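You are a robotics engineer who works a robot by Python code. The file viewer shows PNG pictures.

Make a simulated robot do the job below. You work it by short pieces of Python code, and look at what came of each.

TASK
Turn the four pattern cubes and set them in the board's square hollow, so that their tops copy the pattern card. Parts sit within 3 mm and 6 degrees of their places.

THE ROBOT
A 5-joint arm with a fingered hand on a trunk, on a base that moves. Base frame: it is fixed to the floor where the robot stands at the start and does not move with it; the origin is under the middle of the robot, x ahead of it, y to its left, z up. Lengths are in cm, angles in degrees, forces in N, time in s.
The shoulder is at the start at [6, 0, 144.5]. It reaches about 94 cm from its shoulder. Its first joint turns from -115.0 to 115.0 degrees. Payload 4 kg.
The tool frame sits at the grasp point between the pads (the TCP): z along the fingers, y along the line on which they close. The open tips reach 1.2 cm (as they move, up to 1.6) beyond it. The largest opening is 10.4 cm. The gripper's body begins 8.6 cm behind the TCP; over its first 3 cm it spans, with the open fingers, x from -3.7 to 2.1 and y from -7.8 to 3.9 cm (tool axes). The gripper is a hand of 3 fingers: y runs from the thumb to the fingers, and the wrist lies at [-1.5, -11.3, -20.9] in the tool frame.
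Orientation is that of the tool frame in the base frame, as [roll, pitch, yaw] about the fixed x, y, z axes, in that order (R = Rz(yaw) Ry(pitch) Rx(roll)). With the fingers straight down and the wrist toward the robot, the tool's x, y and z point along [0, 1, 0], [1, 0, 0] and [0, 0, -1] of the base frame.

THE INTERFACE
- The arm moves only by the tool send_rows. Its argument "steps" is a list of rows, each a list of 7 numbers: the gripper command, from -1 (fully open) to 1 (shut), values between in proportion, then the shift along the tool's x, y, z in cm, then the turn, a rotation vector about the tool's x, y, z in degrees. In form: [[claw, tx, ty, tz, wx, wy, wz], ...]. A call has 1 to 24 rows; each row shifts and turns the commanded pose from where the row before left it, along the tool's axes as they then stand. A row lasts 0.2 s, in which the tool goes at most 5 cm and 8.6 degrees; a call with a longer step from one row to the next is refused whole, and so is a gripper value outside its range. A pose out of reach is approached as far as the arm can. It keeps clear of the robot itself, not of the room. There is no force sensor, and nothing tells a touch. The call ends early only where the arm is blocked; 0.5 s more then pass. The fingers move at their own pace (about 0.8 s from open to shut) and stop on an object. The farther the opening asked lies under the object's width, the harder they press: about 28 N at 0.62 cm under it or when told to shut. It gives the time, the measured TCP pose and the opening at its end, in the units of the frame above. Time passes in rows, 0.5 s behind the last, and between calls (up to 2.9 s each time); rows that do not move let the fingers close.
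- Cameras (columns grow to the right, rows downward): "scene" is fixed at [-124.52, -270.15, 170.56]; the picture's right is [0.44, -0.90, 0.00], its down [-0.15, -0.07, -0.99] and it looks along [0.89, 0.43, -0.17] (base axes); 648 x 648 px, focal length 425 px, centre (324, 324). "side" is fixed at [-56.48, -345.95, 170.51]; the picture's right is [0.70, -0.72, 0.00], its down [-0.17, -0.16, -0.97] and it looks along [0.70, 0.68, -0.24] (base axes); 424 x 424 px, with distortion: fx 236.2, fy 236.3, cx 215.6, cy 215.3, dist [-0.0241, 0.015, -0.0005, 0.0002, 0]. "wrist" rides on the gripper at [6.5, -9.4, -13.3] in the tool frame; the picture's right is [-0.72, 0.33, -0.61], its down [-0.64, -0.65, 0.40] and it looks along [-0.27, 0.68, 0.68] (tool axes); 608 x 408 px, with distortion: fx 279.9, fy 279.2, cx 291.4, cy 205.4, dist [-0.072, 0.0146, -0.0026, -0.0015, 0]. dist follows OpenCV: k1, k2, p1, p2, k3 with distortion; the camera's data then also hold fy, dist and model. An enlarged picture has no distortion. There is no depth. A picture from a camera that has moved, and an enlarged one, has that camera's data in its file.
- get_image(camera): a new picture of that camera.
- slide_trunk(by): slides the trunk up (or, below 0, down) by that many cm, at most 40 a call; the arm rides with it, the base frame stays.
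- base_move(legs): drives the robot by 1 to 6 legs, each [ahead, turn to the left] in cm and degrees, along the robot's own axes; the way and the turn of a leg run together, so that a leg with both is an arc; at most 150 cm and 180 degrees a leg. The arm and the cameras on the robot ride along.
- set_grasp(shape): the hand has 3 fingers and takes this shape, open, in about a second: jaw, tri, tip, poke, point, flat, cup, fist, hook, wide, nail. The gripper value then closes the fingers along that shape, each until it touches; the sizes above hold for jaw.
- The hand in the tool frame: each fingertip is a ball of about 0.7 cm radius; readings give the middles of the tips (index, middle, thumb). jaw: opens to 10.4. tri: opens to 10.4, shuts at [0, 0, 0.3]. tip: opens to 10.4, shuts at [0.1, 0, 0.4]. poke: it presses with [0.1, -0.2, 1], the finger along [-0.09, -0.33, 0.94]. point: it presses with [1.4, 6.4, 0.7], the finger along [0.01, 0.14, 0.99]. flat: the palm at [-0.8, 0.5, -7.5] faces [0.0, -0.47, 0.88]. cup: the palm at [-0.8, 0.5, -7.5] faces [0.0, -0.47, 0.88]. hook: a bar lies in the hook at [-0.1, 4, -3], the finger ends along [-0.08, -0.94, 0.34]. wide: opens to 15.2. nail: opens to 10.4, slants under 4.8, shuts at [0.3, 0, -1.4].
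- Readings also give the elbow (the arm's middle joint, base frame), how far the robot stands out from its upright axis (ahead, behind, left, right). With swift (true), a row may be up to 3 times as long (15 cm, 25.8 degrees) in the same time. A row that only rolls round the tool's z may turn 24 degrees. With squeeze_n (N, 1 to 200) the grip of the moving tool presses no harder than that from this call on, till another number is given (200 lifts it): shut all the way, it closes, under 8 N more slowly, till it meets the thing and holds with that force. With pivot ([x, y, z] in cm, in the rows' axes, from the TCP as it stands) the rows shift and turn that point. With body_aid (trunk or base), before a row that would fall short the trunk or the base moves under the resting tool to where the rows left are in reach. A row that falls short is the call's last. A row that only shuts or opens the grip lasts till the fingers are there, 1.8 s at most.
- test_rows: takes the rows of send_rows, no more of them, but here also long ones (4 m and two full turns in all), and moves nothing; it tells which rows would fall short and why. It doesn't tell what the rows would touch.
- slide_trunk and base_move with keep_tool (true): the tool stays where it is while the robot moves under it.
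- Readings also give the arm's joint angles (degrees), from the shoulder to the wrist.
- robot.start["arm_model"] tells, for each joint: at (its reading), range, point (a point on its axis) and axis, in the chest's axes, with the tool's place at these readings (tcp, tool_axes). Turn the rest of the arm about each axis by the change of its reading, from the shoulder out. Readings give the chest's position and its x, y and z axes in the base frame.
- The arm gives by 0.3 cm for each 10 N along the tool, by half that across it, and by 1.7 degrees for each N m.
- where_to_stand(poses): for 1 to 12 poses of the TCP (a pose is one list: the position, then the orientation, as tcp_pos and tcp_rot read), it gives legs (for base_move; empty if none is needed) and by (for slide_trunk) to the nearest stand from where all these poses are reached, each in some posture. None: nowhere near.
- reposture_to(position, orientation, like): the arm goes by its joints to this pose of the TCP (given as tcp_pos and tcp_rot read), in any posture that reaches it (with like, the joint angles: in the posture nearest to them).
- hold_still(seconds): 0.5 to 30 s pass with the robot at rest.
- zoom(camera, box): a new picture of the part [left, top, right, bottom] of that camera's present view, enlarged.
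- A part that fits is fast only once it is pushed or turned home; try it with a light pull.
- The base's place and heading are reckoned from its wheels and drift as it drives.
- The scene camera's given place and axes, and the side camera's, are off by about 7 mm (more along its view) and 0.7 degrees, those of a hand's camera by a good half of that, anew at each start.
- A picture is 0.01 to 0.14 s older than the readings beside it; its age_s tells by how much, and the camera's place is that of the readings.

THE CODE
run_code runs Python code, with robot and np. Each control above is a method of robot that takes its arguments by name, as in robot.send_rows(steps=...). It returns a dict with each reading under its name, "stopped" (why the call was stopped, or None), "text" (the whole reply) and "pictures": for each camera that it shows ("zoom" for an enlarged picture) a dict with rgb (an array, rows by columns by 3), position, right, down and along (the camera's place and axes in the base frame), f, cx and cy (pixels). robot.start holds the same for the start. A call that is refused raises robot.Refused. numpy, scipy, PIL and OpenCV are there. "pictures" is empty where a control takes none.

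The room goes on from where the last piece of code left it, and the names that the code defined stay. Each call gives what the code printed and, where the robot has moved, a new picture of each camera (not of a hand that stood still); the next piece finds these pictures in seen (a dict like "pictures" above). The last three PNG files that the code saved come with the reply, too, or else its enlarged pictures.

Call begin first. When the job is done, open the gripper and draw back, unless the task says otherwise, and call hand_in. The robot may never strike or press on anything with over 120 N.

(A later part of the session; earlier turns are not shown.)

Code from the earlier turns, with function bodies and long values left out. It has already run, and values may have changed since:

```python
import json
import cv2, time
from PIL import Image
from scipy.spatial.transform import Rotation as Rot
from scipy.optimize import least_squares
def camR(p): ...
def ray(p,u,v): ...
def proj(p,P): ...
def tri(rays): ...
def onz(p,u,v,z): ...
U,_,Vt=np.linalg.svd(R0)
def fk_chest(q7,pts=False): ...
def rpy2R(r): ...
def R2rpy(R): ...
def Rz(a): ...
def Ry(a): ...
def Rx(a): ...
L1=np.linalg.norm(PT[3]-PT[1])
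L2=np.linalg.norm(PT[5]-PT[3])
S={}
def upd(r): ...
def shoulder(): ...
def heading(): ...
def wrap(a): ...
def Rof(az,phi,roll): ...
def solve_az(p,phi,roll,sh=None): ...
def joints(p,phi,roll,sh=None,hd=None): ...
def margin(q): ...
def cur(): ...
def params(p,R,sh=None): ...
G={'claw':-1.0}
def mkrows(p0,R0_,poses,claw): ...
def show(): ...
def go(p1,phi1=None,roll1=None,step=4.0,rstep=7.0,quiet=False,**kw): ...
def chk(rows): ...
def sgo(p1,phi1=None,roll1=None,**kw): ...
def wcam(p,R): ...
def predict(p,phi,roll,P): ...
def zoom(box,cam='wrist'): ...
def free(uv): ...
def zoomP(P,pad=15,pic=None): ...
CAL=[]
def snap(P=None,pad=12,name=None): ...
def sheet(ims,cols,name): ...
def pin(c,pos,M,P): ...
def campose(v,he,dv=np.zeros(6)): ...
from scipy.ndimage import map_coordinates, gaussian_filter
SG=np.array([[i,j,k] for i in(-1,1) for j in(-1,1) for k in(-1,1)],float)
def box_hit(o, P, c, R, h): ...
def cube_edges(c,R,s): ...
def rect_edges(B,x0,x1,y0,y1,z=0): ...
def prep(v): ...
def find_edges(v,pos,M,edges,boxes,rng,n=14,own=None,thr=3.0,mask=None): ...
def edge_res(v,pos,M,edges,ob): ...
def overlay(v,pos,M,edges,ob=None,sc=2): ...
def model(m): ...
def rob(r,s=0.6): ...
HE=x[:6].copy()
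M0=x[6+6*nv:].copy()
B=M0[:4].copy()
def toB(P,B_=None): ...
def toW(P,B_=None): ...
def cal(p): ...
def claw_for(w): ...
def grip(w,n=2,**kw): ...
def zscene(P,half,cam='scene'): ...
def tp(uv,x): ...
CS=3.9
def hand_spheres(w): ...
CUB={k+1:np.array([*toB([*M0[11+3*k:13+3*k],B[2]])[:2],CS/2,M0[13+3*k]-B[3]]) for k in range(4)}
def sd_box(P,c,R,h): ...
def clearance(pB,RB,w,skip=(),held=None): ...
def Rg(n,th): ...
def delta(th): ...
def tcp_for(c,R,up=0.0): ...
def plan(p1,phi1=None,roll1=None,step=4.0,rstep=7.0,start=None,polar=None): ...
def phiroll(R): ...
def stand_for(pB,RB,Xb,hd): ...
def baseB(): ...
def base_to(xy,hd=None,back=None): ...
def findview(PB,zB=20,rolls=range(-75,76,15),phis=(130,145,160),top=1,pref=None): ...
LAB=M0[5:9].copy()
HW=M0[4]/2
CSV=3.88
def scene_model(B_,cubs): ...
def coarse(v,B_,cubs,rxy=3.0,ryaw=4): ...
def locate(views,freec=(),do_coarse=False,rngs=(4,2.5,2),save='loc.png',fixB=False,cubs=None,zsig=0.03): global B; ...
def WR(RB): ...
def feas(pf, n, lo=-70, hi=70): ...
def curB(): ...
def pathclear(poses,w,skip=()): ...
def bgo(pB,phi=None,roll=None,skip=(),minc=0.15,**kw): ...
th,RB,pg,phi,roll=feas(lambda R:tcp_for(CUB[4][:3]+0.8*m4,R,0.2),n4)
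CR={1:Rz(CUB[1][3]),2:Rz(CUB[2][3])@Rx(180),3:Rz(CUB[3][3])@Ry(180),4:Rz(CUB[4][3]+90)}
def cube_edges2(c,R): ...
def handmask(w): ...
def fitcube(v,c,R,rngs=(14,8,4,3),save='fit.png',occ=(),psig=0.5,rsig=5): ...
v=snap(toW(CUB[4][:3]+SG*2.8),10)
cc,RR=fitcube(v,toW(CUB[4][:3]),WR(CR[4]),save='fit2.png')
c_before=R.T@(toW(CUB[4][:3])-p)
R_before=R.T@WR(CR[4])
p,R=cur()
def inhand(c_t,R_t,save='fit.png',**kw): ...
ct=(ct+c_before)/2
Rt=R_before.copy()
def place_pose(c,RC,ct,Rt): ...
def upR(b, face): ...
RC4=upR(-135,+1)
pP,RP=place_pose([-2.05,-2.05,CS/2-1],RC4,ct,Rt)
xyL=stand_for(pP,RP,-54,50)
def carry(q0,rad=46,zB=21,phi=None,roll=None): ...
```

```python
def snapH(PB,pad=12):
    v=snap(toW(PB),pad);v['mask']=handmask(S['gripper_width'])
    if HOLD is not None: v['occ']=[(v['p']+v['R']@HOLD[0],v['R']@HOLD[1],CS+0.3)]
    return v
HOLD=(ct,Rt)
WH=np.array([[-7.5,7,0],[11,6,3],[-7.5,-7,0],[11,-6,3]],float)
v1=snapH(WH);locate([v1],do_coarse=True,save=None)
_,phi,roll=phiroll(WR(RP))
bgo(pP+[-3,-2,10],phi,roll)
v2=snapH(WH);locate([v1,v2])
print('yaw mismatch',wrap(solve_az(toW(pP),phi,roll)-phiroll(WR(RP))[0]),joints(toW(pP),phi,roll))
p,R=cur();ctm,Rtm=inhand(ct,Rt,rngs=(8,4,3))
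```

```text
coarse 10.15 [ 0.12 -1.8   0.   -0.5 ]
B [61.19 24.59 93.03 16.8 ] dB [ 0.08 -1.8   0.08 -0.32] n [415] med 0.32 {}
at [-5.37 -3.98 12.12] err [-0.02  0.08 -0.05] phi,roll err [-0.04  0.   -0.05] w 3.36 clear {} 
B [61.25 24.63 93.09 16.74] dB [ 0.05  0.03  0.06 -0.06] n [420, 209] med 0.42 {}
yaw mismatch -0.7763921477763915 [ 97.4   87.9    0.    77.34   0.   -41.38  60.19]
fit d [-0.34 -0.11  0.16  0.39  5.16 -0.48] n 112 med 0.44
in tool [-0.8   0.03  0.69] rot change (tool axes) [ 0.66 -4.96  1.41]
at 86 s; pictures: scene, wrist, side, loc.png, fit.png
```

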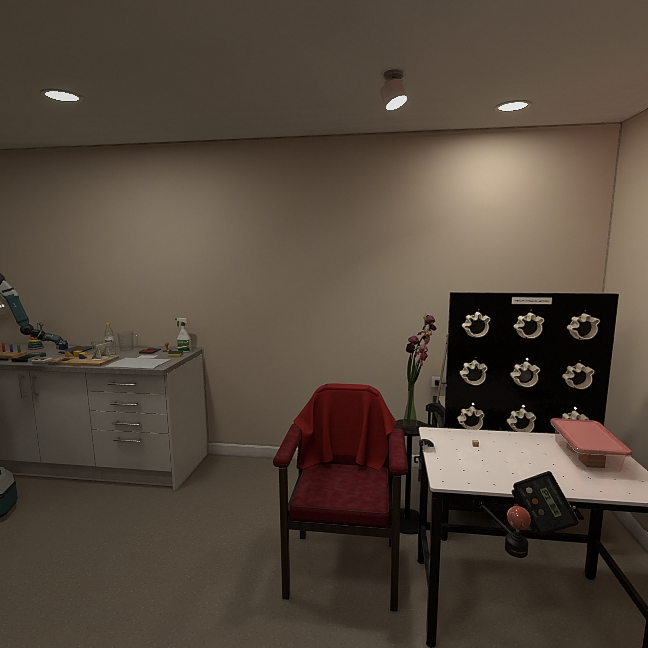

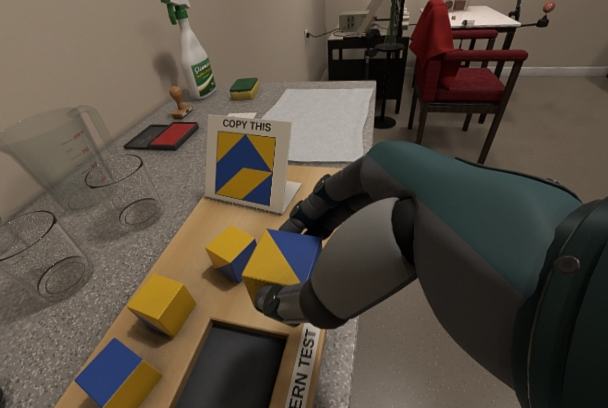

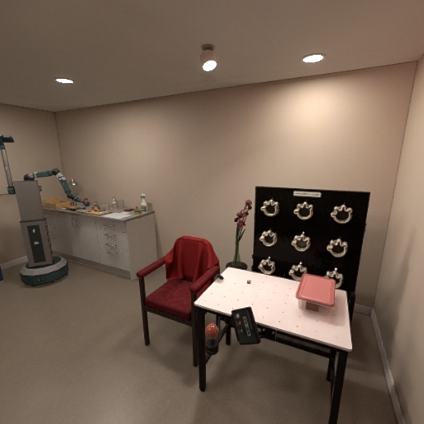

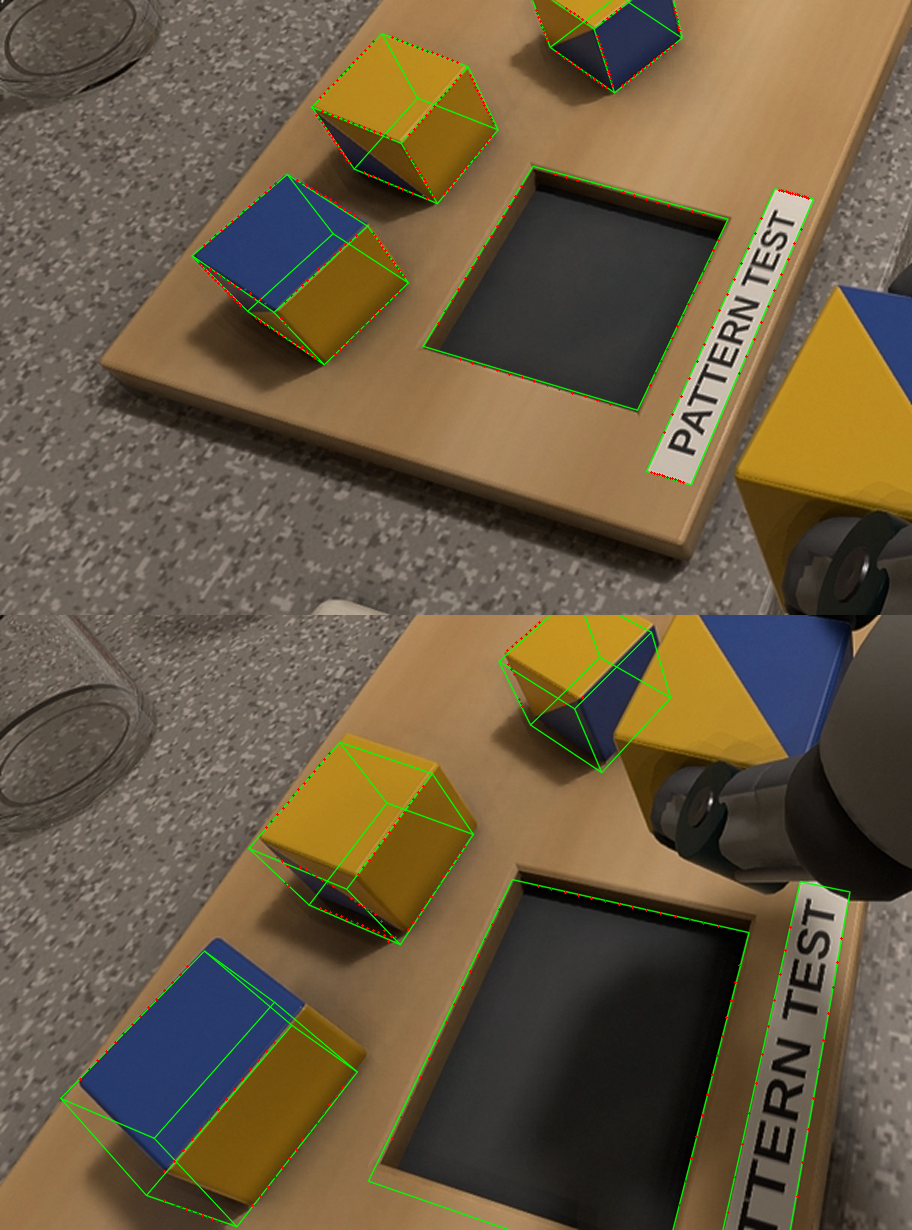

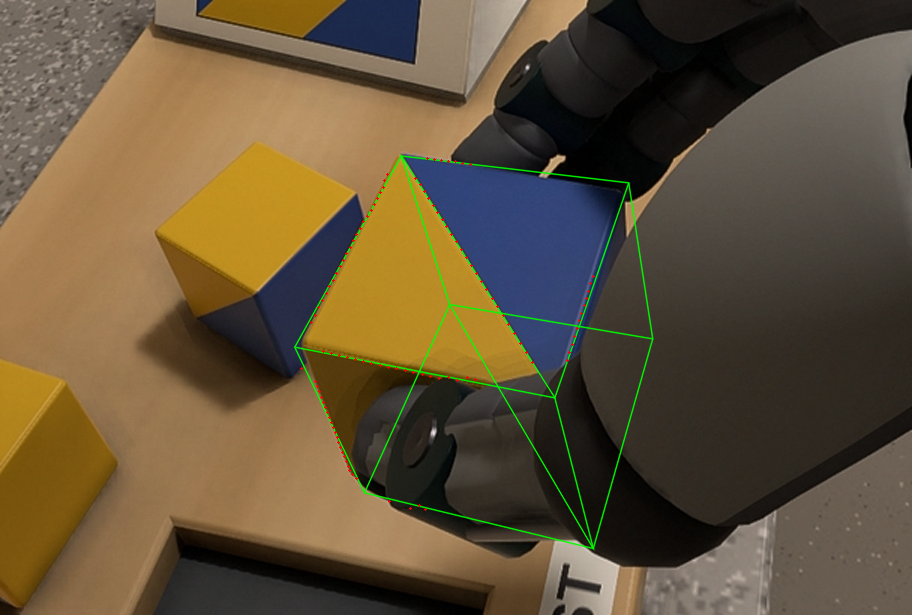

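```python
def fitview(v,B_,cubs=None,rngs=(10,6,3,2),psig=1.0,rsig=1.0,dv0=None):
    cubs=CUB if cubs is None else cubs
    E,boxes,own=scene_model(B_,cubs);x=np.zeros(6) if dv0 is None else dv0
    for rng in rngs:
        ob=find_edges(v,*campose(v,HE,x),E,boxes+v.get('occ',[]),rng,own=own,mask=v.get('mask'))
        so=least_squares(lambda x:np.r_[rob(edge_res(v,*campose(v,HE,x),E,ob),max(.6,rng/4)),x[:3]/psig,x[3:]/rsig],x);x=so.x
    return x,ob,E,np.median(np.abs(so.fun))
v3=snapH(WH)
ims=[]
for v in (v1,v2,v3):
    Bc=coarse(v,B,CUB,1,1)[1];print('coarse',Bc-B)
    x,ob,E,md=fitview(v,B,dv0=np.r_[(B-Bc)[:3],0,0,0]);print(x,len(ob),md,v['zoom']['position'],v['full']['position'],v['p'],v['zoom']['age_s'])
    ims.append(overlay(v,*campose(v,HE,x),E,ob,1.5))
sheet(ims[1:],1,'loc.png')
print(S['chest position'],S['chest axes'],S['robot x, y, heading'])
```

```text
coarse [-0.04 -0.04  0.    0.  ]
[ 0.15  0.19  0.01 -0.31  0.22 -0.18] 422 0.2637431489528156 [ 39.9   35.43 129.92] [ 39.9   35.43 129.92] [ 43.37  29.7  113.74] 0.032
coarse [ 0.2 -0.4  0.   0. ]
[-0.22  0.57  0.06 -0.35  0.04 -0.51] 365 0.4117681631654149 [ 50.22  27.01 118.99] [ 50.22  27.01 118.99] [ 57.2   19.23 105.15] 0.023
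coarse [ 0.2 -0.4  0.   0. ]
[-0.22  0.57  0.05 -0.35  0.03 -0.5 ] 370 0.3938731018496474 [ 50.22  27.01 118.99] [ 50.22  27.01 118.99] [ 57.2   19.23 105.15] 0.023
[-1.52, 46.88, 144.56] [[0.3952, 0.9186, 0.0001], [-0.9186, 0.3952, -0.0001], [-0.0002, 0.0, 1.0]] [-1.67, 46.52, 66.4]
at 86 s; pictures: loc.png
```

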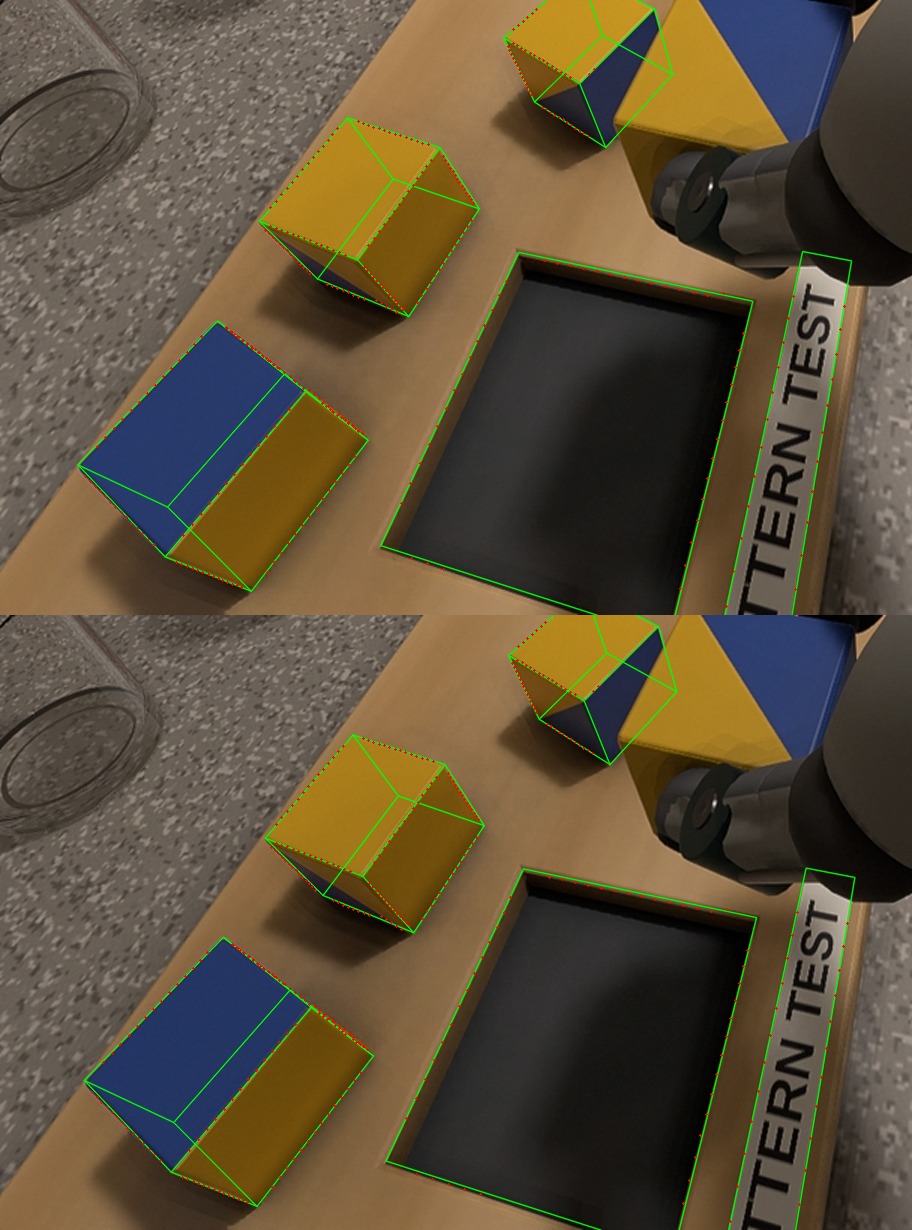

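```python
VS=[v1,v2]
for pb,ph,ro in [(toB(v1['p']),140.1,58.3),([-6,-3,15],150,40),([-2,-4,15],160,15),([-8,-3,8],130,50),([-10,0,14],124,60)]:
    try: bgo(np.array(pb,float),ph,ro)
    except Exception as e: print(e);continue
    VS.append(snapH(WH))
ims=[]
for v in VS:
    Bc=coarse(v,B,CUB,1,1)[1]
    x,ob,E,md=fitview(v,B,dv0=np.r_[(B-Bc)[:3],0,0,0]);v['dv']=x;print(x,len(ob),round(md,2),v['p'],v['q'])
    ims.append(overlay(v,*campose(v,HE,x),E,ob,1))
sheet(ims[2:],2,'loc.png')
```

```text
at [-15.55  10.08  20.8 ] err [0.11 0.07 0.15] phi,roll err [-0.11  0.14 -0.25] w 3.34 clear {} 
at [-6.08 -2.98 14.99] err [-0.08  0.02 -0.01] phi,roll err [ 0.28  0.16 -0.06] w 3.32 clear {} 
at [-1.99 -4.23 14.82] err [ 0.01 -0.23 -0.18] phi,roll err [-0.08 -0.44 -0.06] w 3.41 clear {} 
at [-7.89 -2.81  7.94] err [ 0.11  0.19 -0.06] phi,roll err [0.18 0.29 0.01] w 3.41 clear {} 
at [-10.2   -0.18  14.07] err [-0.2  -0.18  0.07] phi,roll err [-0.32 -0.07  0.08] w 3.4 clear {} 
[ 0.15  0.19  0.01 -0.31  0.22 -0.18] 422 0.26 [ 43.37  29.7  113.74] [99.4, 42.5, 0.0, 130.9, 0.0, -33.2, 58.2]
[-0.22  0.57  0.06 -0.35  0.04 -0.51] 365 0.41 [ 57.2   19.23 105.15] [100.6, 71.1, 0.0, 93.9, 0.0, -41.2, 60.1]
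[ 0.15  0.16  0.01 -0.29  0.25 -0.15] 453 0.24 [ 43.45  29.8  113.89] [99.2, 42.2, 0.0, 131.2, 0.0, -33.4, 58.4]
[-0.1   0.28  0.13 -0.29 -0.09 -0.13] 457 0.24 [ 56.28  20.02 108.08] [100.2, 62.1, 0.0, 85.1, 0.0, 3.1, 40.0]
[-0.02  0.19  0.18 -0.55 -0.1  -0.03] 454 0.25 [ 60.56  20.   107.91] [97.1, 72.0, 0.0, 59.0, 0.0, 29.0, 14.6]
[-0.16  0.41  0.08 -0.4   0.19 -0.32] 397 0.34 [ 54.5   19.66 101.03] [101.5, 73.2, 0.0, 93.3, 0.0, -36.3, 50.3]
[-0.17  0.32  0.03 -0.31  0.37 -0.34] 364 0.36 [ 51.53  21.52 107.16] [101.7, 64.9, 0.0, 108.8, 0.0, -49.9, 59.9]
at 95 s; pictures: scene, wrist, side, loc.png
```

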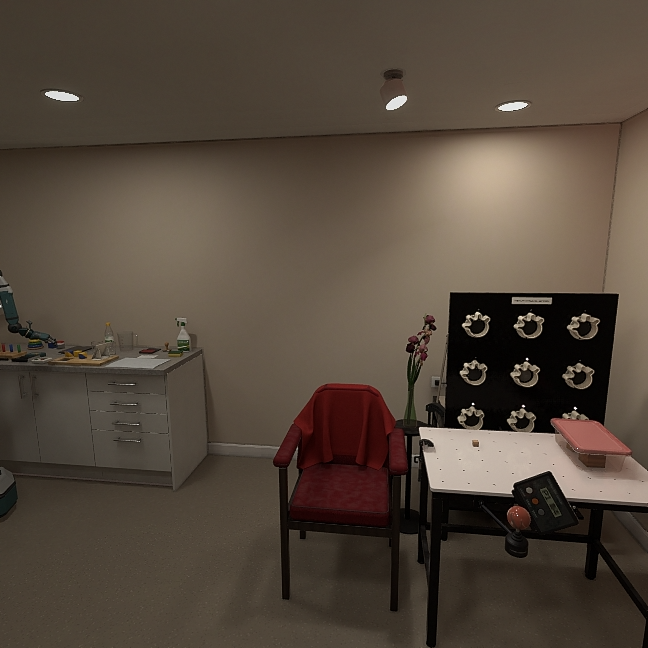

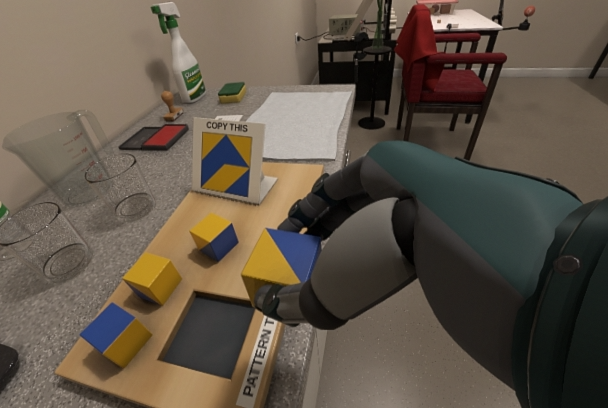

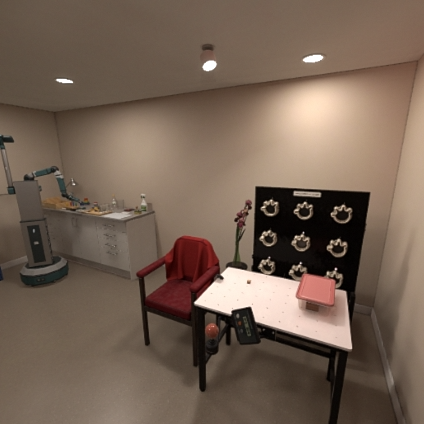

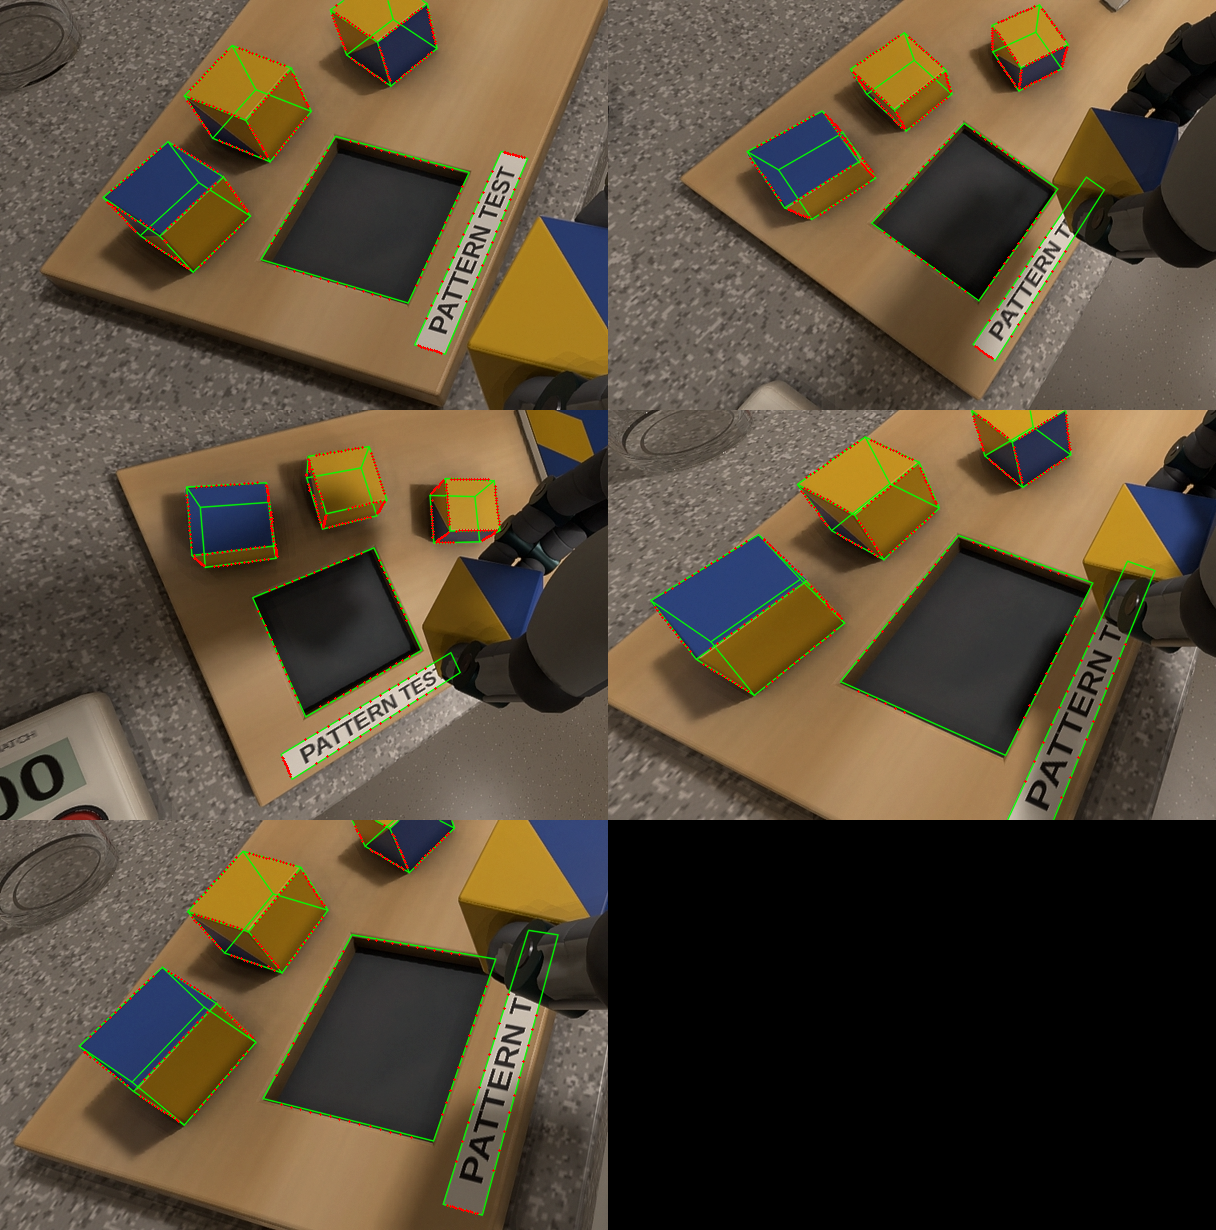

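```python
B0_=M0[:4].copy();CUB0={k+1:np.array([*toB([*M0[11+3*k:13+3*k],B0_[2]],B0_)[:2],CS/2,M0[13+3*k]-B0_[3]]) for k in range(4)}
ALL=[]
for v in CAL:
    x,ob,E,md=fitview(v,B0_,CUB0,rngs=(4,2.5,2));ALL.append(dict(v=v,ob=ob,g=0,keys=[1,2,3,4],sh=np.array([6,-.03,144.5]),hd=0.));print(x,round(md,2))
for v in VS:
    x,ob,E,md=fitview(v,B,CUB,rngs=(3,2.5,2),dv0=v['dv']);ALL.append(dict(v=v,ob=ob,g=1,keys=[1,2,3],sh=shoulder(),hd=heading()))
BL_=B.copy()
def kin_delta(q,hd,sh,k):
    # pose correction from joint offsets k[:4] (q1,q3,q5,q6), link changes k[4:6], sag k[6]
    q=np.array(q,float);p0,R0_,o=fk_chest(q,True);q2=q.copy();q2[[1,3,5,6]]+=k[:4]
    reach=np.hypot(p0[0]-6,p0[1])/60
    q2[1]+=k[6]*reach
    p1,R1,o1=fk_chest(q2,True)
    p1=p1+k[4]*(o1[2]-o1[1])/L1+k[5]*(o1[3]-o1[2])/L2
    Hh=Rz(hd);return np.r_[Hh@(p1-p0),Hh@Rot.from_matrix(R1@R0_.T).as_rotvec(degrees=True)]
def solve(sk,sf,sdv=(0.03,0.06),stilt=1e-3):
    n=len(ALL)
    x0=np.r_[HE,np.zeros(7),0,B0_,BL_[[0,1,3]],HW,LAB,CSV,0.0,np.ravel([CUB0[k][[0,1,3]] for k in (1,2,3,4)]),np.zeros(6*n)]
    def res(x):
        he=x[:6];k=x[6:13];fs=x[13];Bs=[x[14:18],np.array([x[18],x[19],x[16],x[20]])];hw=x[21];lab=x[22:26];cs=x[26];cz=x[27];cb=x[28:40].reshape(4,3);dv=x[40:].reshape(-1,6)
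        Es=[]
        for g,keys in((0,[1,2,3,4]),(1,[1,2,3])):
            B_=Bs[g];E=rect_edges(B_,-hw,hw,-hw,hw)+rect_edges(B_,*lab,0.02)
            for kk in keys: E+=cube_edges(toW([cb[kk-1,0],cb[kk-1,1],cs/2+cz],B_),Rz(cb[kk-1,2]+B_[3]),cs)
            Es.append(np.array(E))
        r=[]
        for i,a in enumerate(ALL):
            key=k.tobytes()
            if a.get('key')!=key: a['key']=key;a['kd']=kin_delta(a['v']['q'],a['hd'],a['sh'],k)
            v=dict(a['v']);v['zoom']=dict(v['zoom']);v['zoom']['f']=v['zoom']['f']*(1+fs)
            r.append(rob(edge_res(v,*campose(v,he,dv[i]+a['kd']),Es[a['g']],a['ob'])))
        return np.r_[np.concatenate(r),he[:3]/.4,he[3:]/.4,k/sk,fs/sf,(cz-.03)/.03,dv[:,:3].ravel()/sdv[0],dv[:,3:].ravel()/sdv[1]]
    so=least_squares(res,x0,max_nfev=15);x=so.x;dv=x[40:].reshape(-1,6)
    print('cost',round(so.cost,1),'he',x[:6],'kin',x[6:13],'fs %.4f'%x[13],'B',x[14:21],'hw,cs,cz',x[21],x[26],x[27],'dv rms',np.sqrt((dv**2).mean(0)))
    return x
t0=time.time()
xa=solve(1e-4,1e-6);print(time.time()-t0)
```

```text
[-0.08  0.06 -0.15 -0.12 -0.26 -0.13] 0.19
[ 0.01  0.05  0.11 -0.19  0.03 -0.08] 0.21
[ 0.01  0.12 -0.    0.08  0.05 -0.08] 0.22
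[ 0.11 -0.18 -0.24  0.38  0.18  0.1 ] 0.27
[-0.05 -0.02  0.05 -0.01  0.08 -0.07] 0.22
[ 0.07 -0.03 -0.02 -0.01  0.07 -0.05] 0.19
[-0.07  0.01 -0.07  0.12 -0.09  0.11] 0.29
[ 0.14  0.09  0.2  -0.37  0.35  0.02] 0.31
cost 567.5 he [ 0.02  0.01 -0.52  0.5  -0.11  0.63] kin [-0. -0. -0.  0.  0. -0. -0.] fs 0.0000 B [60.93 26.39 93.01 17.91 61.11 24.53 16.93] hw,cs,cz 4.135090945299835 3.926078925444691 0.11444249505936015 dv rms [0.03 0.05 0.04 0.07 0.05 0.05]
5.922003746032715
at 95 s; pictures: none, as the robot has not moved
```

```python
xb=solve(0.4,1e-6)
xc=solve(1e-4,0.01)
print(xa[40:].reshape(-1,6))
```

```text
cost 545.6 he [-0.01  0.01 -0.53  0.5  -0.1   0.38] kin [ 0.28 -0.13 -0.28  0.22  0.03  0.06 -0.05] fs 0.0000 B [61.13 26.47 92.83 17.91 61.26 24.47 16.97] hw,cs,cz 4.143723862974292 3.931959190459089 0.13300452423984085 dv rms [0.03 0.04 0.03 0.06 0.04 0.04]
cost 566.2 he [ 0.02  0.02 -0.55  0.51 -0.13  0.64] kin [-0. -0. -0.  0.  0. -0.  0.] fs 0.0020 B [60.93 26.38 93.02 17.9  61.12 24.54 16.92] hw,cs,cz 4.131221650022851 3.922645530958419 0.11509368557069988 dv rms [0.03 0.04 0.04 0.07 0.05 0.04]
[[-0.    0.02 -0.04  0.05 -0.01 -0.07]
 [-0.01 -0.03  0.08  0.02 -0.1   0.  ]
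 [ 0.02  0.05  0.05  0.17 -0.07  0.02]
 [-0.01 -0.02 -0.06 -0.06  0.01  0.06]
 [-0.02 -0.05  0.05 -0.   -0.02 -0.04]
 [ 0.04 -0.05  0.   -0.06 -0.08 -0.07]
 [ 0.    0.04 -0.06  0.08 -0.05  0.05]
 [-0.03  0.04 -0.    0.02  0.03  0.02]
 [ 0.01 -0.03 -0.01 -0.05 -0.02 -0.04]
 [ 0.01  0.12  0.04  0.11 -0.05 -0.  ]
 [ 0.02 -0.04 -0.02 -0.07 -0.   -0.02]
 [ 0.02  0.01  0.01  0.   -0.03  0.01]
 [ 0.03 -0.02 -0.02 -0.07 -0.05  0.05]
 [-0.01  0.01 -0.03 -0.03  0.03  0.02]
 [-0.08 -0.05 -0.01 -0.04  0.06 -0.09]]
at 95 s; pictures: none, as the robot has not moved
```

```python
HZ=-0.1
def scene_model(B_,cubs):
    E=rect_edges(B_,-HW,HW,-HW,HW,HZ)+rect_edges(B_,*LAB,0.02);own=[-1]*8;boxes=[]
    for i,(k,c) in enumerate(cubs.items()):
        cw=toW(c[:3],B_);R=Rz(c[3]+B_[3]);boxes.append((cw,R,CSV));E+=cube_edges(cw,R,CSV);own+=[i]*12
    return E,boxes,own
def adopt(x,first=False):
    global HE,B0_,BL_,HW,LAB,CSV,HZ,CUB0,CS
    HE=x[:6].copy();B0_=x[14:18].copy()
    if first: B0_[2]+=x[27]
    else: HZ=x[27]
    BL_=np.array([x[18],x[19],B0_[2],x[20]]);HW=x[21];LAB=x[22:26].copy();CSV=x[26];CS=CSV+0.05
    CUB0={k+1:np.array([x[28+3*k],x[29+3*k],CS/2,x[30+3*k]]) for k in range(4)}
adopt(xa,True)
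def solve2():
    n=len(ALL)
    for a in ALL:
        Bq=[B0_,BL_][a['g']];a['dv'],a['ob'],_,_=fitview(a['v'],Bq,{k:CUB0[k] for k in a['keys']},rngs=(5,3,2.5))
    x0=np.r_[HE,np.zeros(7),0,B0_,BL_[[0,1,3]],HW,LAB,CSV,HZ,np.ravel([CUB0[k][[0,1,3]] for k in (1,2,3,4)]),np.zeros(6*n)]
    def res(x):
        he=x[:6];Bs=[x[14:18],np.array([x[18],x[19],x[16],x[20]])];hw=x[21];lab=x[22:26];cs=x[26];cb=x[28:40].reshape(4,3);dv=x[40:].reshape(-1,6);Es=[]
        for g,keys in((0,[1,2,3,4]),(1,[1,2,3])):
            B_=Bs[g];E=rect_edges(B_,-hw,hw,-hw,hw,x[27])+rect_edges(B_,*lab,0.02)
            for kk in keys: E+=cube_edges(toW([cb[kk-1,0],cb[kk-1,1],cs/2+.025],B_),Rz(cb[kk-1,2]+B_[3]),cs)
            Es.append(np.array(E))
        r=[rob(edge_res(a['v'],*campose(a['v'],he,dv[i]),Es[a['g']],a['ob'])) for i,a in enumerate(ALL)]
        return np.r_[np.concatenate(r),he[:3]/.4,he[3:]/.4,x[6:14],dv[:,:3].ravel()/.035,dv[:,3:].ravel()/.06]
    so=least_squares(res,x0,max_nfev=15);x=so.x;dv=x[40:].reshape(-1,6)
    print('cost',round(so.cost,1),len(so.fun),'he',x[:6],'B',x[14:21],'hw,cs,hz',x[[21,26,27]],'lab',x[22:26],'dv rms',np.sqrt((dv**2).mean(0)));return x
for it in range(2): x=solve2();adopt(x)
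print(CUB0)
B=BL_.copy();ZB=B[2]
for k in (1,2,3): CUB[k]=CUB0[k].copy()
# floor of the hollow: far-wall/floor edges
FL=[]
for i,a in enumerate(ALL):
    Bq=[B0_,BL_][a['g']];v=a['v'];pos,M=campose(v,HE,a['dv']);E=rect_edges(Bq,-4.1,4.1,-4.1,4.1,-1.0)
    ob=find_edges(v,pos,M,E,scene_model(Bq,{k:CUB0[k] for k in a['keys']})[1]+v.get('occ',[]),3.5,mask=v.get('mask'));cb=toB(pos,Bq)
    nrm=[(0,1),(-1,0),(0,-1),(1,0)]
    keep=[e for e in range(4) if (np.dot(nrm[e],cb[:2])+4.1)/cb[2]>0.25]
    FL.append((v,pos,M,Bq,ob[np.isin(ob[:,0],keep)]))
so=least_squares(lambda y:np.concatenate([rob(edge_res(v,pos,M,rect_edges(Bq,y[0],y[1],y[2],y[3],y[4]),ob)) for v,pos,M,Bq,ob in FL]+[np.array([y[0]+y[1],y[2]+y[3]])/0.1]),[-4.1,4.1,-4.1,4.1,-1.0]);print('floor',so.x,np.median(np.abs(so.fun)),len(so.fun))
```

```text
cost 554.1 7256 he [ 0.04 -0.01 -0.51  0.47 -0.14  0.6 ] B [60.95 26.4  93.09 17.94 61.14 24.55 16.91] hw,cs,hz [ 4.14  3.93 -0.16] lab [-7.03 -5.41 -6.03  6.04] dv rms [0.03 0.05 0.04 0.06 0.04 0.04]
cost 555.9 7248 he [ 0.03 -0.01 -0.51  0.47 -0.14  0.6 ] B [60.95 26.39 93.09 17.95 61.14 24.54 16.92] hw,cs,hz [ 4.14  3.93 -0.16] lab [-7.03 -5.41 -6.03  6.04] dv rms [0.03 0.05 0.04 0.06 0.04 0.04]
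{1: array([  8.34,   3.35,   1.99, -14.99]), 2: array([ 8.45, -3.62,  1.99, -6.39]), 3: array([  3.77, -11.08,   1.99, -21.14]), 4: array([ -2.6 , -14.54,   1.99, -19.05])}
floor [-4.13  4.13 -4.13  4.14 -1.17] 0.08683223154493505 266
at 95 s; pictures: none, as the robot has not moved
```

```python
CS=4.0;CSV=3.93
for k in CUB: CUB[k][2]=2.0
for k in CUB0: CUB0[k][2]=2.0
CR={1:Rz(CUB[1][3]),2:Rz(CUB[2][3])@Rx(180),3:Rz(CUB[3][3])@Ry(180)}
def chroma(v):
    im=v['zoom']['rgb'].astype(float);im=np.stack([gaussian_filter(im[...,i],1.0) for i in range(3)],-1);s=im.sum(-1,keepdims=True)+15
    w=dict(v);w['lab']=np.concatenate([(im[...,2:3]-im[...,0:1])/s*200,(im[...,1:2]-im[...,2:3])/s*200,np.log(s)*8],-1);return w
def handmask(w,grow=1.0):
    m=np.zeros((408,608),np.uint8)
    cv2.fillPoly(m,[np.array([(345,165),(375,135),(460,150),(608,185),(608,408),(480,408),(410,290),(330,335),(298,318),(299,290),(318,245),(350,208)])],1)
    c=cal(wcam(np.zeros(3),np.eye(3)));sp=hand_spheres(w)
    for s in (sp[:12] if grow==0 else np.r_[sp[:12],sp[18:54]]):
        uv=proj(c,s[:3])[0];d=np.linalg.norm(s[:3]-c['position'])
        cv2.circle(m,(int(uv[0]),int(uv[1])),int(280*s[3]/d*1.05+1),1,-1)
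    return m
def fithand(views,c,R,rngs=(12,6,4,3),save='fit.png',psig=(.3,.1,.3),rsig=3):
    x=np.zeros(6);un=lambda x:(c+x[:3],Rot.from_rotvec(x[3:],degrees=True).as_matrix()@R)
    mk=handmask(S['gripper_width'],0);ws=[chroma(v) for v in views];cp=[]
    for v in views:
        pos,M=campose(v,HE);cp.append((v['R'].T@(pos-v['p']),v['R'].T@M))
    for w in ws: w['full']=cal(wcam(np.zeros(3),np.eye(3)))
    for rng in rngs:
        cc,RR=un(x);E=cube_edges2(cc,RR)
        obs=[find_edges(w,*cp[i],E,[(cc,RR,CSV)],max(2,rng*w['zoom']['f']/1200),n=24,own=[0]*14,thr=1.2,mask=mk) for i,w in enumerate(ws)]
        so=least_squares(lambda x:np.r_[np.concatenate([rob(edge_res(w,*cp[i],cube_edges2(*un(x)),obs[i]),max(.7,rng/5)) for i,w in enumerate(ws)]),x[:3]/psig,x[3:]/rsig],x);x=so.x
    cc,RR=un(x);print('hand fit d',x,'c',cc,'n',[len(o) for o in obs],'med',round(float(np.median(np.abs(so.fun))),2))
    if save: Image.fromarray(overlay(views[-1],*cp[-1],cube_edges2(cc,RR),obs[-1],1.5)).save(save)
    return cc,RR
def snapC(c_t):
    p,R=cur();return snap(p+(c_t+SG*2.4)@R.T,6)
CR4=Rz(CUB0[4][3]+90)
h1=snapC(ct);fithand([h1],ct,Rt)
bgo(np.array([-2,-2,8.]),phi,roll)
h2=snapC(ct);fithand([h2],ct,Rt,save='fit2.png')
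c2,R2=fithand([h1,h2],ct,Rt,save=None)
```

```text
hand fit d [-0.13 -0.12 -0.08  1.04 -0.12 -0.05] c [-0.8  -0.12  0.98] n [120] med 0.24
at [-1.9  -1.77  8.11] err [0.1  0.23 0.11] phi,roll err [0.33 0.22 0.01] w 3.4 clear {} 
hand fit d [-0.29 -0.06 -0.11  1.27  0.76 -0.82] c [-0.95 -0.06  0.95] n [107] med 0.37
hand fit d [-0.13 -0.13 -0.09  1.07 -0.01 -0.15] c [-0.8  -0.13  0.97] n [117, 45] med 0.28
at 96 s; pictures: scene, wrist, side, fit.png, fit2.png
```

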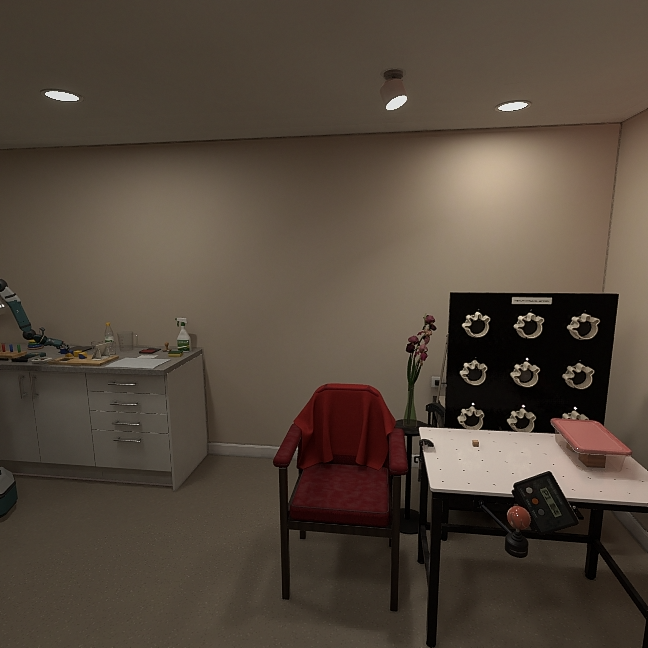

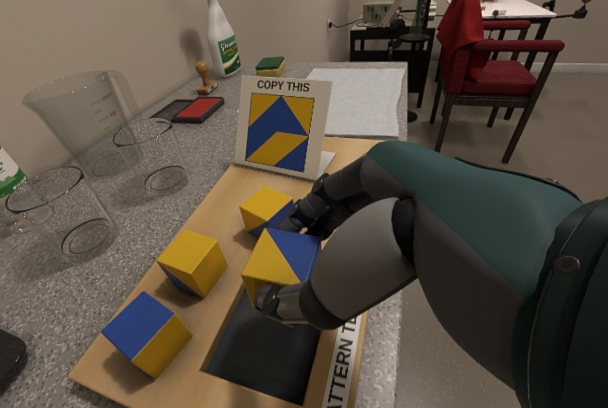

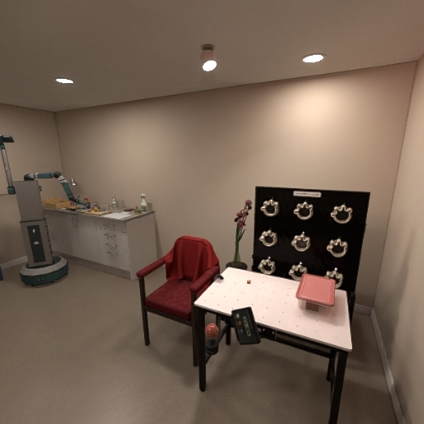

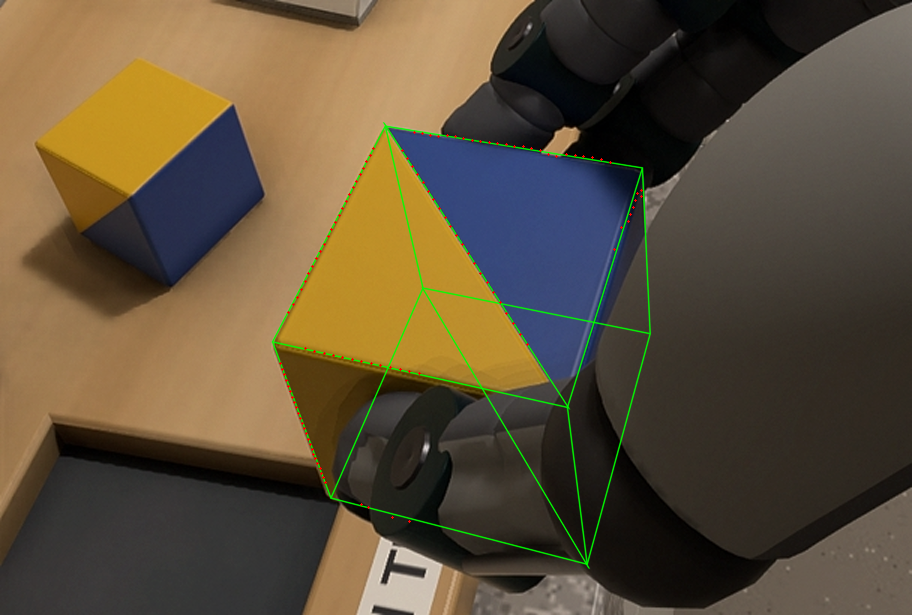

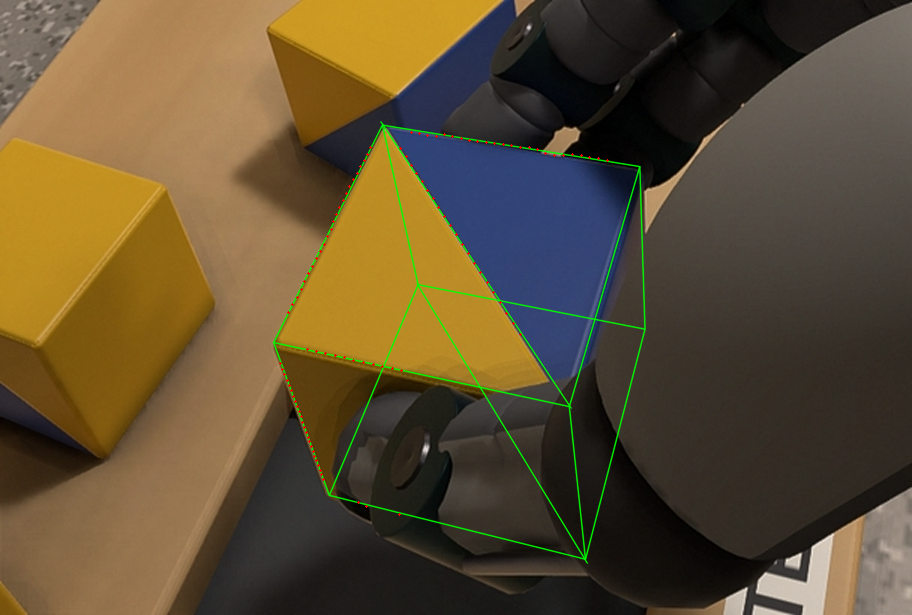

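```python
import re
ct,Rt=c2,R2;HOLD=(ct,Rt)
def tips_at(row):
    r=robot.test_rows(steps=[[G['claw']]+list(map(float,row))]);m=re.search(r'\(base frame\): (\[\[.*\]\])',r['text']);return np.array(json.loads(m.group(1)))
t0_=tips_at([0]*6);ax=[(tips_at([*(300*np.eye(3)[i]),0,0,0])-t0_).mean(0)/300 for i in range(3)]
U,_,Vt=np.linalg.svd(np.array(ax).T);Rc=U@Vt;pc=(t0_-np.array(S['fingertips'])@Rc.T).mean(0)
p,R=cur();print('cmd',toB(pc),params(pc,Rc),'meas',toB(p),params(p,R),'target',phi,roll)
```

```text
Traceback (most recent call last):
  File "code36", line 6, in <module>
    t0_=tips_at([0]*6);ax=[(tips_at([*(300*np.eye(3)[i]),0,0,0])-t0_).mean(0)/300 for i in range(3)]
                            ~~~~~~~^^^^^^^^^^^^^^^^^^^^^^^^^^^^^
  File "code36", line 5, in tips_at
    r=robot.test_rows(steps=[[G['claw']]+list(map(float,row))]);m=re.search(r'\(base frame\): (\[\[.*\]\])',r['text']);return np.array(json.loads(m.group(1)))
Refused: 300.0 is not a number from -150 to 150
at 96 s; pictures: scene, wrist, side
```

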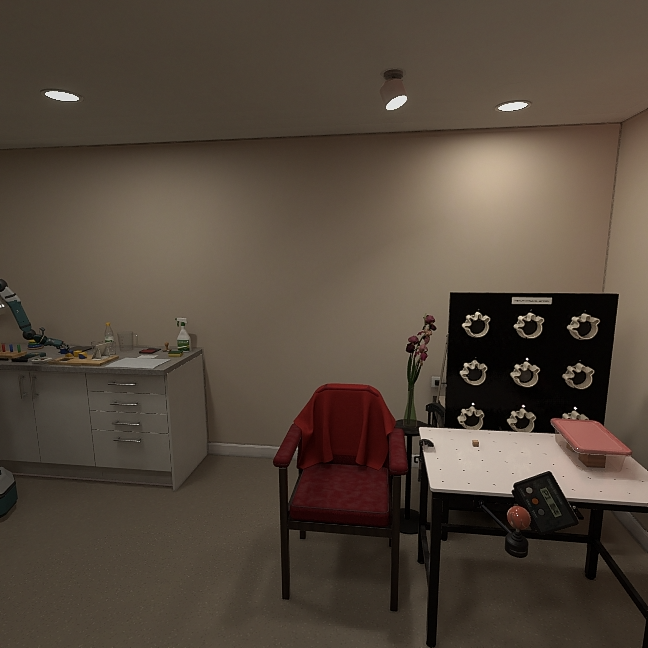

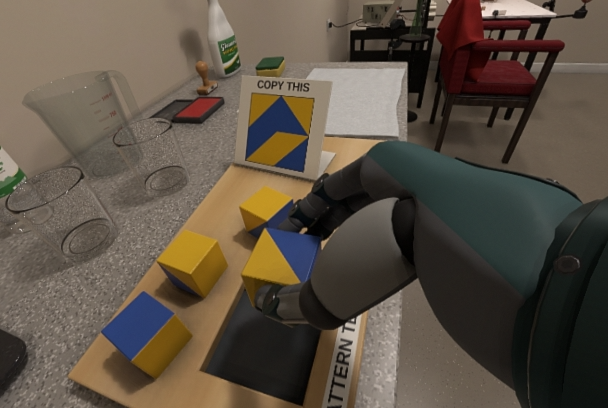

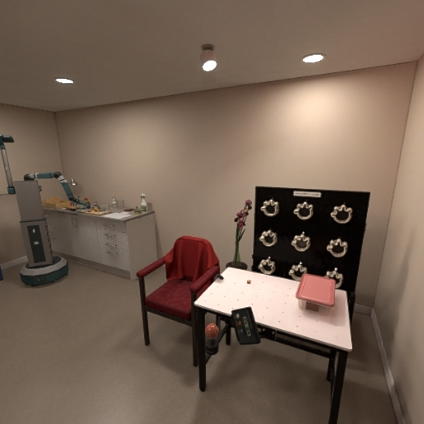

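```python
def getcmd():
    t0_=tips_at([0]*6);ax=[(tips_at([*(100*np.eye(3)[i]),0,0,0])-t0_).mean(0)/100 for i in range(3)]
    U,_,Vt=np.linalg.svd(np.array(ax).T);Rc=U@Vt;return (t0_-np.array(S['fingertips'])@Rc.T).mean(0),Rc
pc,Rc=getcmd();p,R=cur();print('cmd',toB(pc),np.array(params(pc,Rc)),'meas',toB(p),np.array(params(p,R)),'target',phi,roll)
CMD=[pc,Rc]
def cgo(pB,phi,roll,step=1.0,rstep=5.0,skip=(),minc=0.1,settle=0,**kw):
    rows,poses,mg=plan(toW(pB),phi,roll,step,rstep,start=tuple(CMD))
    cl=pathclear(plan(toW(pB),phi,roll,min(step,1.0),3.0,start=tuple(CMD))[1],S['gripper_width'],skip)
    if mg<1 or (cl and min(cl.values())<minc): raise Exception('margin %.1f clearance %s'%(mg,cl))
    rows=rows+[[G['claw'],0,0,0,0,0,0]]*settle
    for i in range(0,len(rows),24):
        r=upd(robot.send_rows(steps=rows[i:i+24],**kw))
        if r['stopped']: print('STOPPED',r['text']);CMD[:]=getcmd();raise Exception('stopped')
    CMD[:]=poses[-1];p,R=curB();_,ph,ro,oop=params(*cur())
    print('at',p,'err',p-pB,'rot err',np.array([ph-phi,ro-roll,oop]),'w',S['gripper_width'],'clear',cl);return r
for pb in ([-2,-2,7.5],[-2,-2,7],[-2,-2,6.5],[-2.2,-2,6.5],[-2.2,-2.2,6.5],[-2,-2,6]): cgo(np.array(pb,float),phi,roll)
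```

```text
cmd [-1.96 -1.82  8.03] [-30.4  124.01  60.25   0.08] meas [-1.9  -1.77  8.11] [-30.3  124.19  60.41   0.01] target 123.86318910750671 60.18783693565438
at [-1.9  -2.05  7.6 ] err [ 0.1  -0.05  0.1 ] rot err [-0.02 -0.24  0.09] w 3.39 clear {}
at [-1.78 -1.9   7.09] err [0.22 0.1  0.09] rot err [-0.02 -0.11 -0.1 ] w 3.38 clear {}
at [-1.88 -1.84  6.56] err [0.12 0.16 0.06] rot err [ 0.08 -0.1   0.06] w 3.38 clear {}
at [-2.11 -1.89  6.49] err [ 0.09  0.11 -0.01] rot err [ 0.1  -0.18 -0.03] w 3.38 clear {}
at [-2.19 -2.21  6.59] err [ 0.01 -0.01  0.09] rot err [ 0.   -0.33  0.  ] w 3.38 clear {}
at [-1.9  -2.02  6.06] err [ 0.1  -0.02  0.06] rot err [-0.02 -0.15 -0.04] w 3.38 clear {}
at 100 s; pictures: scene, wrist, side
```

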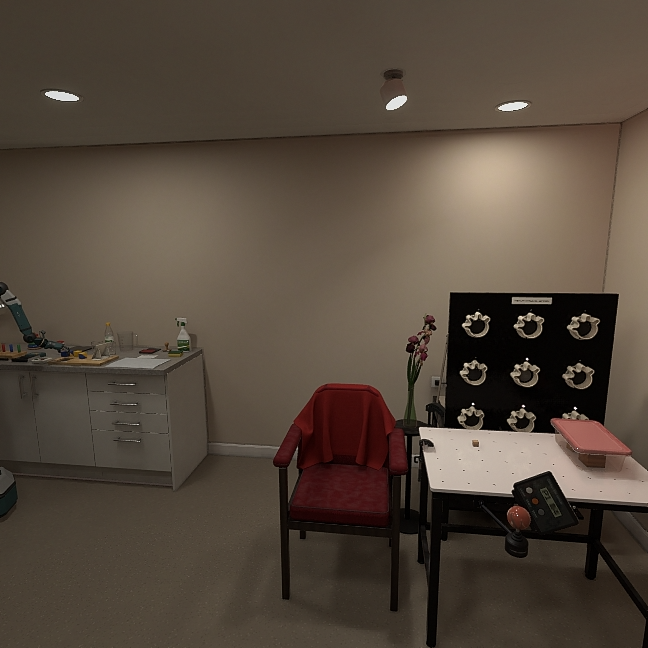

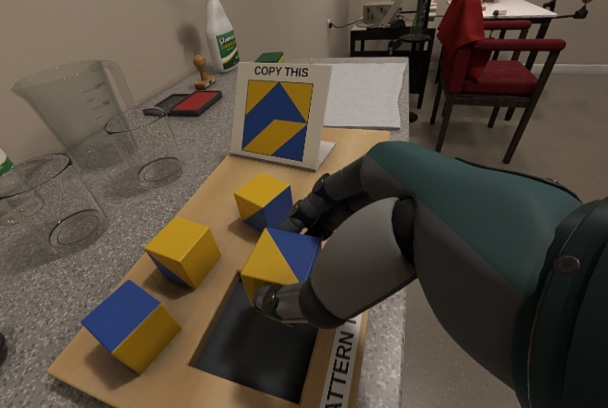

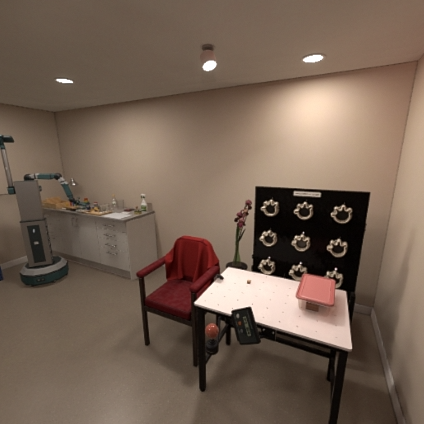

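```python
def where(PB=None,save='loc.png',rngs=(6,3,2.5),c_t=None):
    v=snapH(WH if PB is None else PB);x,ob,E,md=fitview(v,B,rngs=rngs,psig=0.3,rsig=0.15)
    p=toB(v['p']+x[:3]);R=Rz(-B[3])@Rot.from_rotvec(x[3:],degrees=True).as_matrix()@v['R']
    pos,M=campose(v,HE,x)
    if HOLD is not None:
        c=p+R@HOLD[0];RC=R@HOLD[1];E=E+cube_edges2(toW(c),WR(RC))
        print('cube at',c,'rot off',Rot.from_matrix(RC@TGT.T).as_rotvec(degrees=True),end=' ')
    print('dv',x,len(ob),round(md,2),'tool',p,'minus cmd',p-toB(CMD[0]))
    if save: Image.fromarray(overlay(v,pos,M,E,ob,2)).save(save)
    return p,R
TGT=upR(-135,+1)
def hold_pose(c):
    # tool pose that keeps the held cube level with its centre at c; yaw is what the arm gives
    RP=TGT@HOLD[1].T;_,phi,roll=phiroll(WR(RP));p=np.array(c)-RP@HOLD[0]
    for i in range(3):
        R=Rz(-B[3])@Rof(solve_az(toW(p),phi,roll),phi,roll);p=np.array(c)-R@HOLD[0]
    return p,phi,roll,Rot.from_matrix(R@RP.T).as_rotvec(degrees=True)[2],R
p_,phi,roll,ye,R_=hold_pose([-2.13,-2.13,0.8]);print(p_,phi,roll,'yaw err',ye,clearance(p_,R_,3.4),clearance(p_,R_,4.8))
p_,phi,roll,ye,R_=hold_pose([-1.85,-1.8,2.6]);cgo(p_,phi,roll,step=0.8)
pm,Rm=where()
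```

```text
[-2.28 -2.25  2.06] 123.40055201460277 59.670019329453574 yaw err 0.025765389348985188 {'board': 0.31, 'counter': 2.11} {'board': 0.32, 'counter': 2.12}
at [-1.86 -1.84  3.78] err [ 0.14  0.08 -0.08] rot err [-0.01  0.35 -0.06] w 3.38 clear {'board': 2.11}
cube at [-1.75 -1.76  2.51] rot off [ 0.16 -0.19  0.29] dv [-0.03 -0.05 -0.02 -0.01  0.01 -0.02] 347 0.27 tool [-1.9  -1.88  3.76] minus cmd [ 0.1   0.04 -0.09]
at 101 s; pictures: scene, wrist, side, loc.png
```

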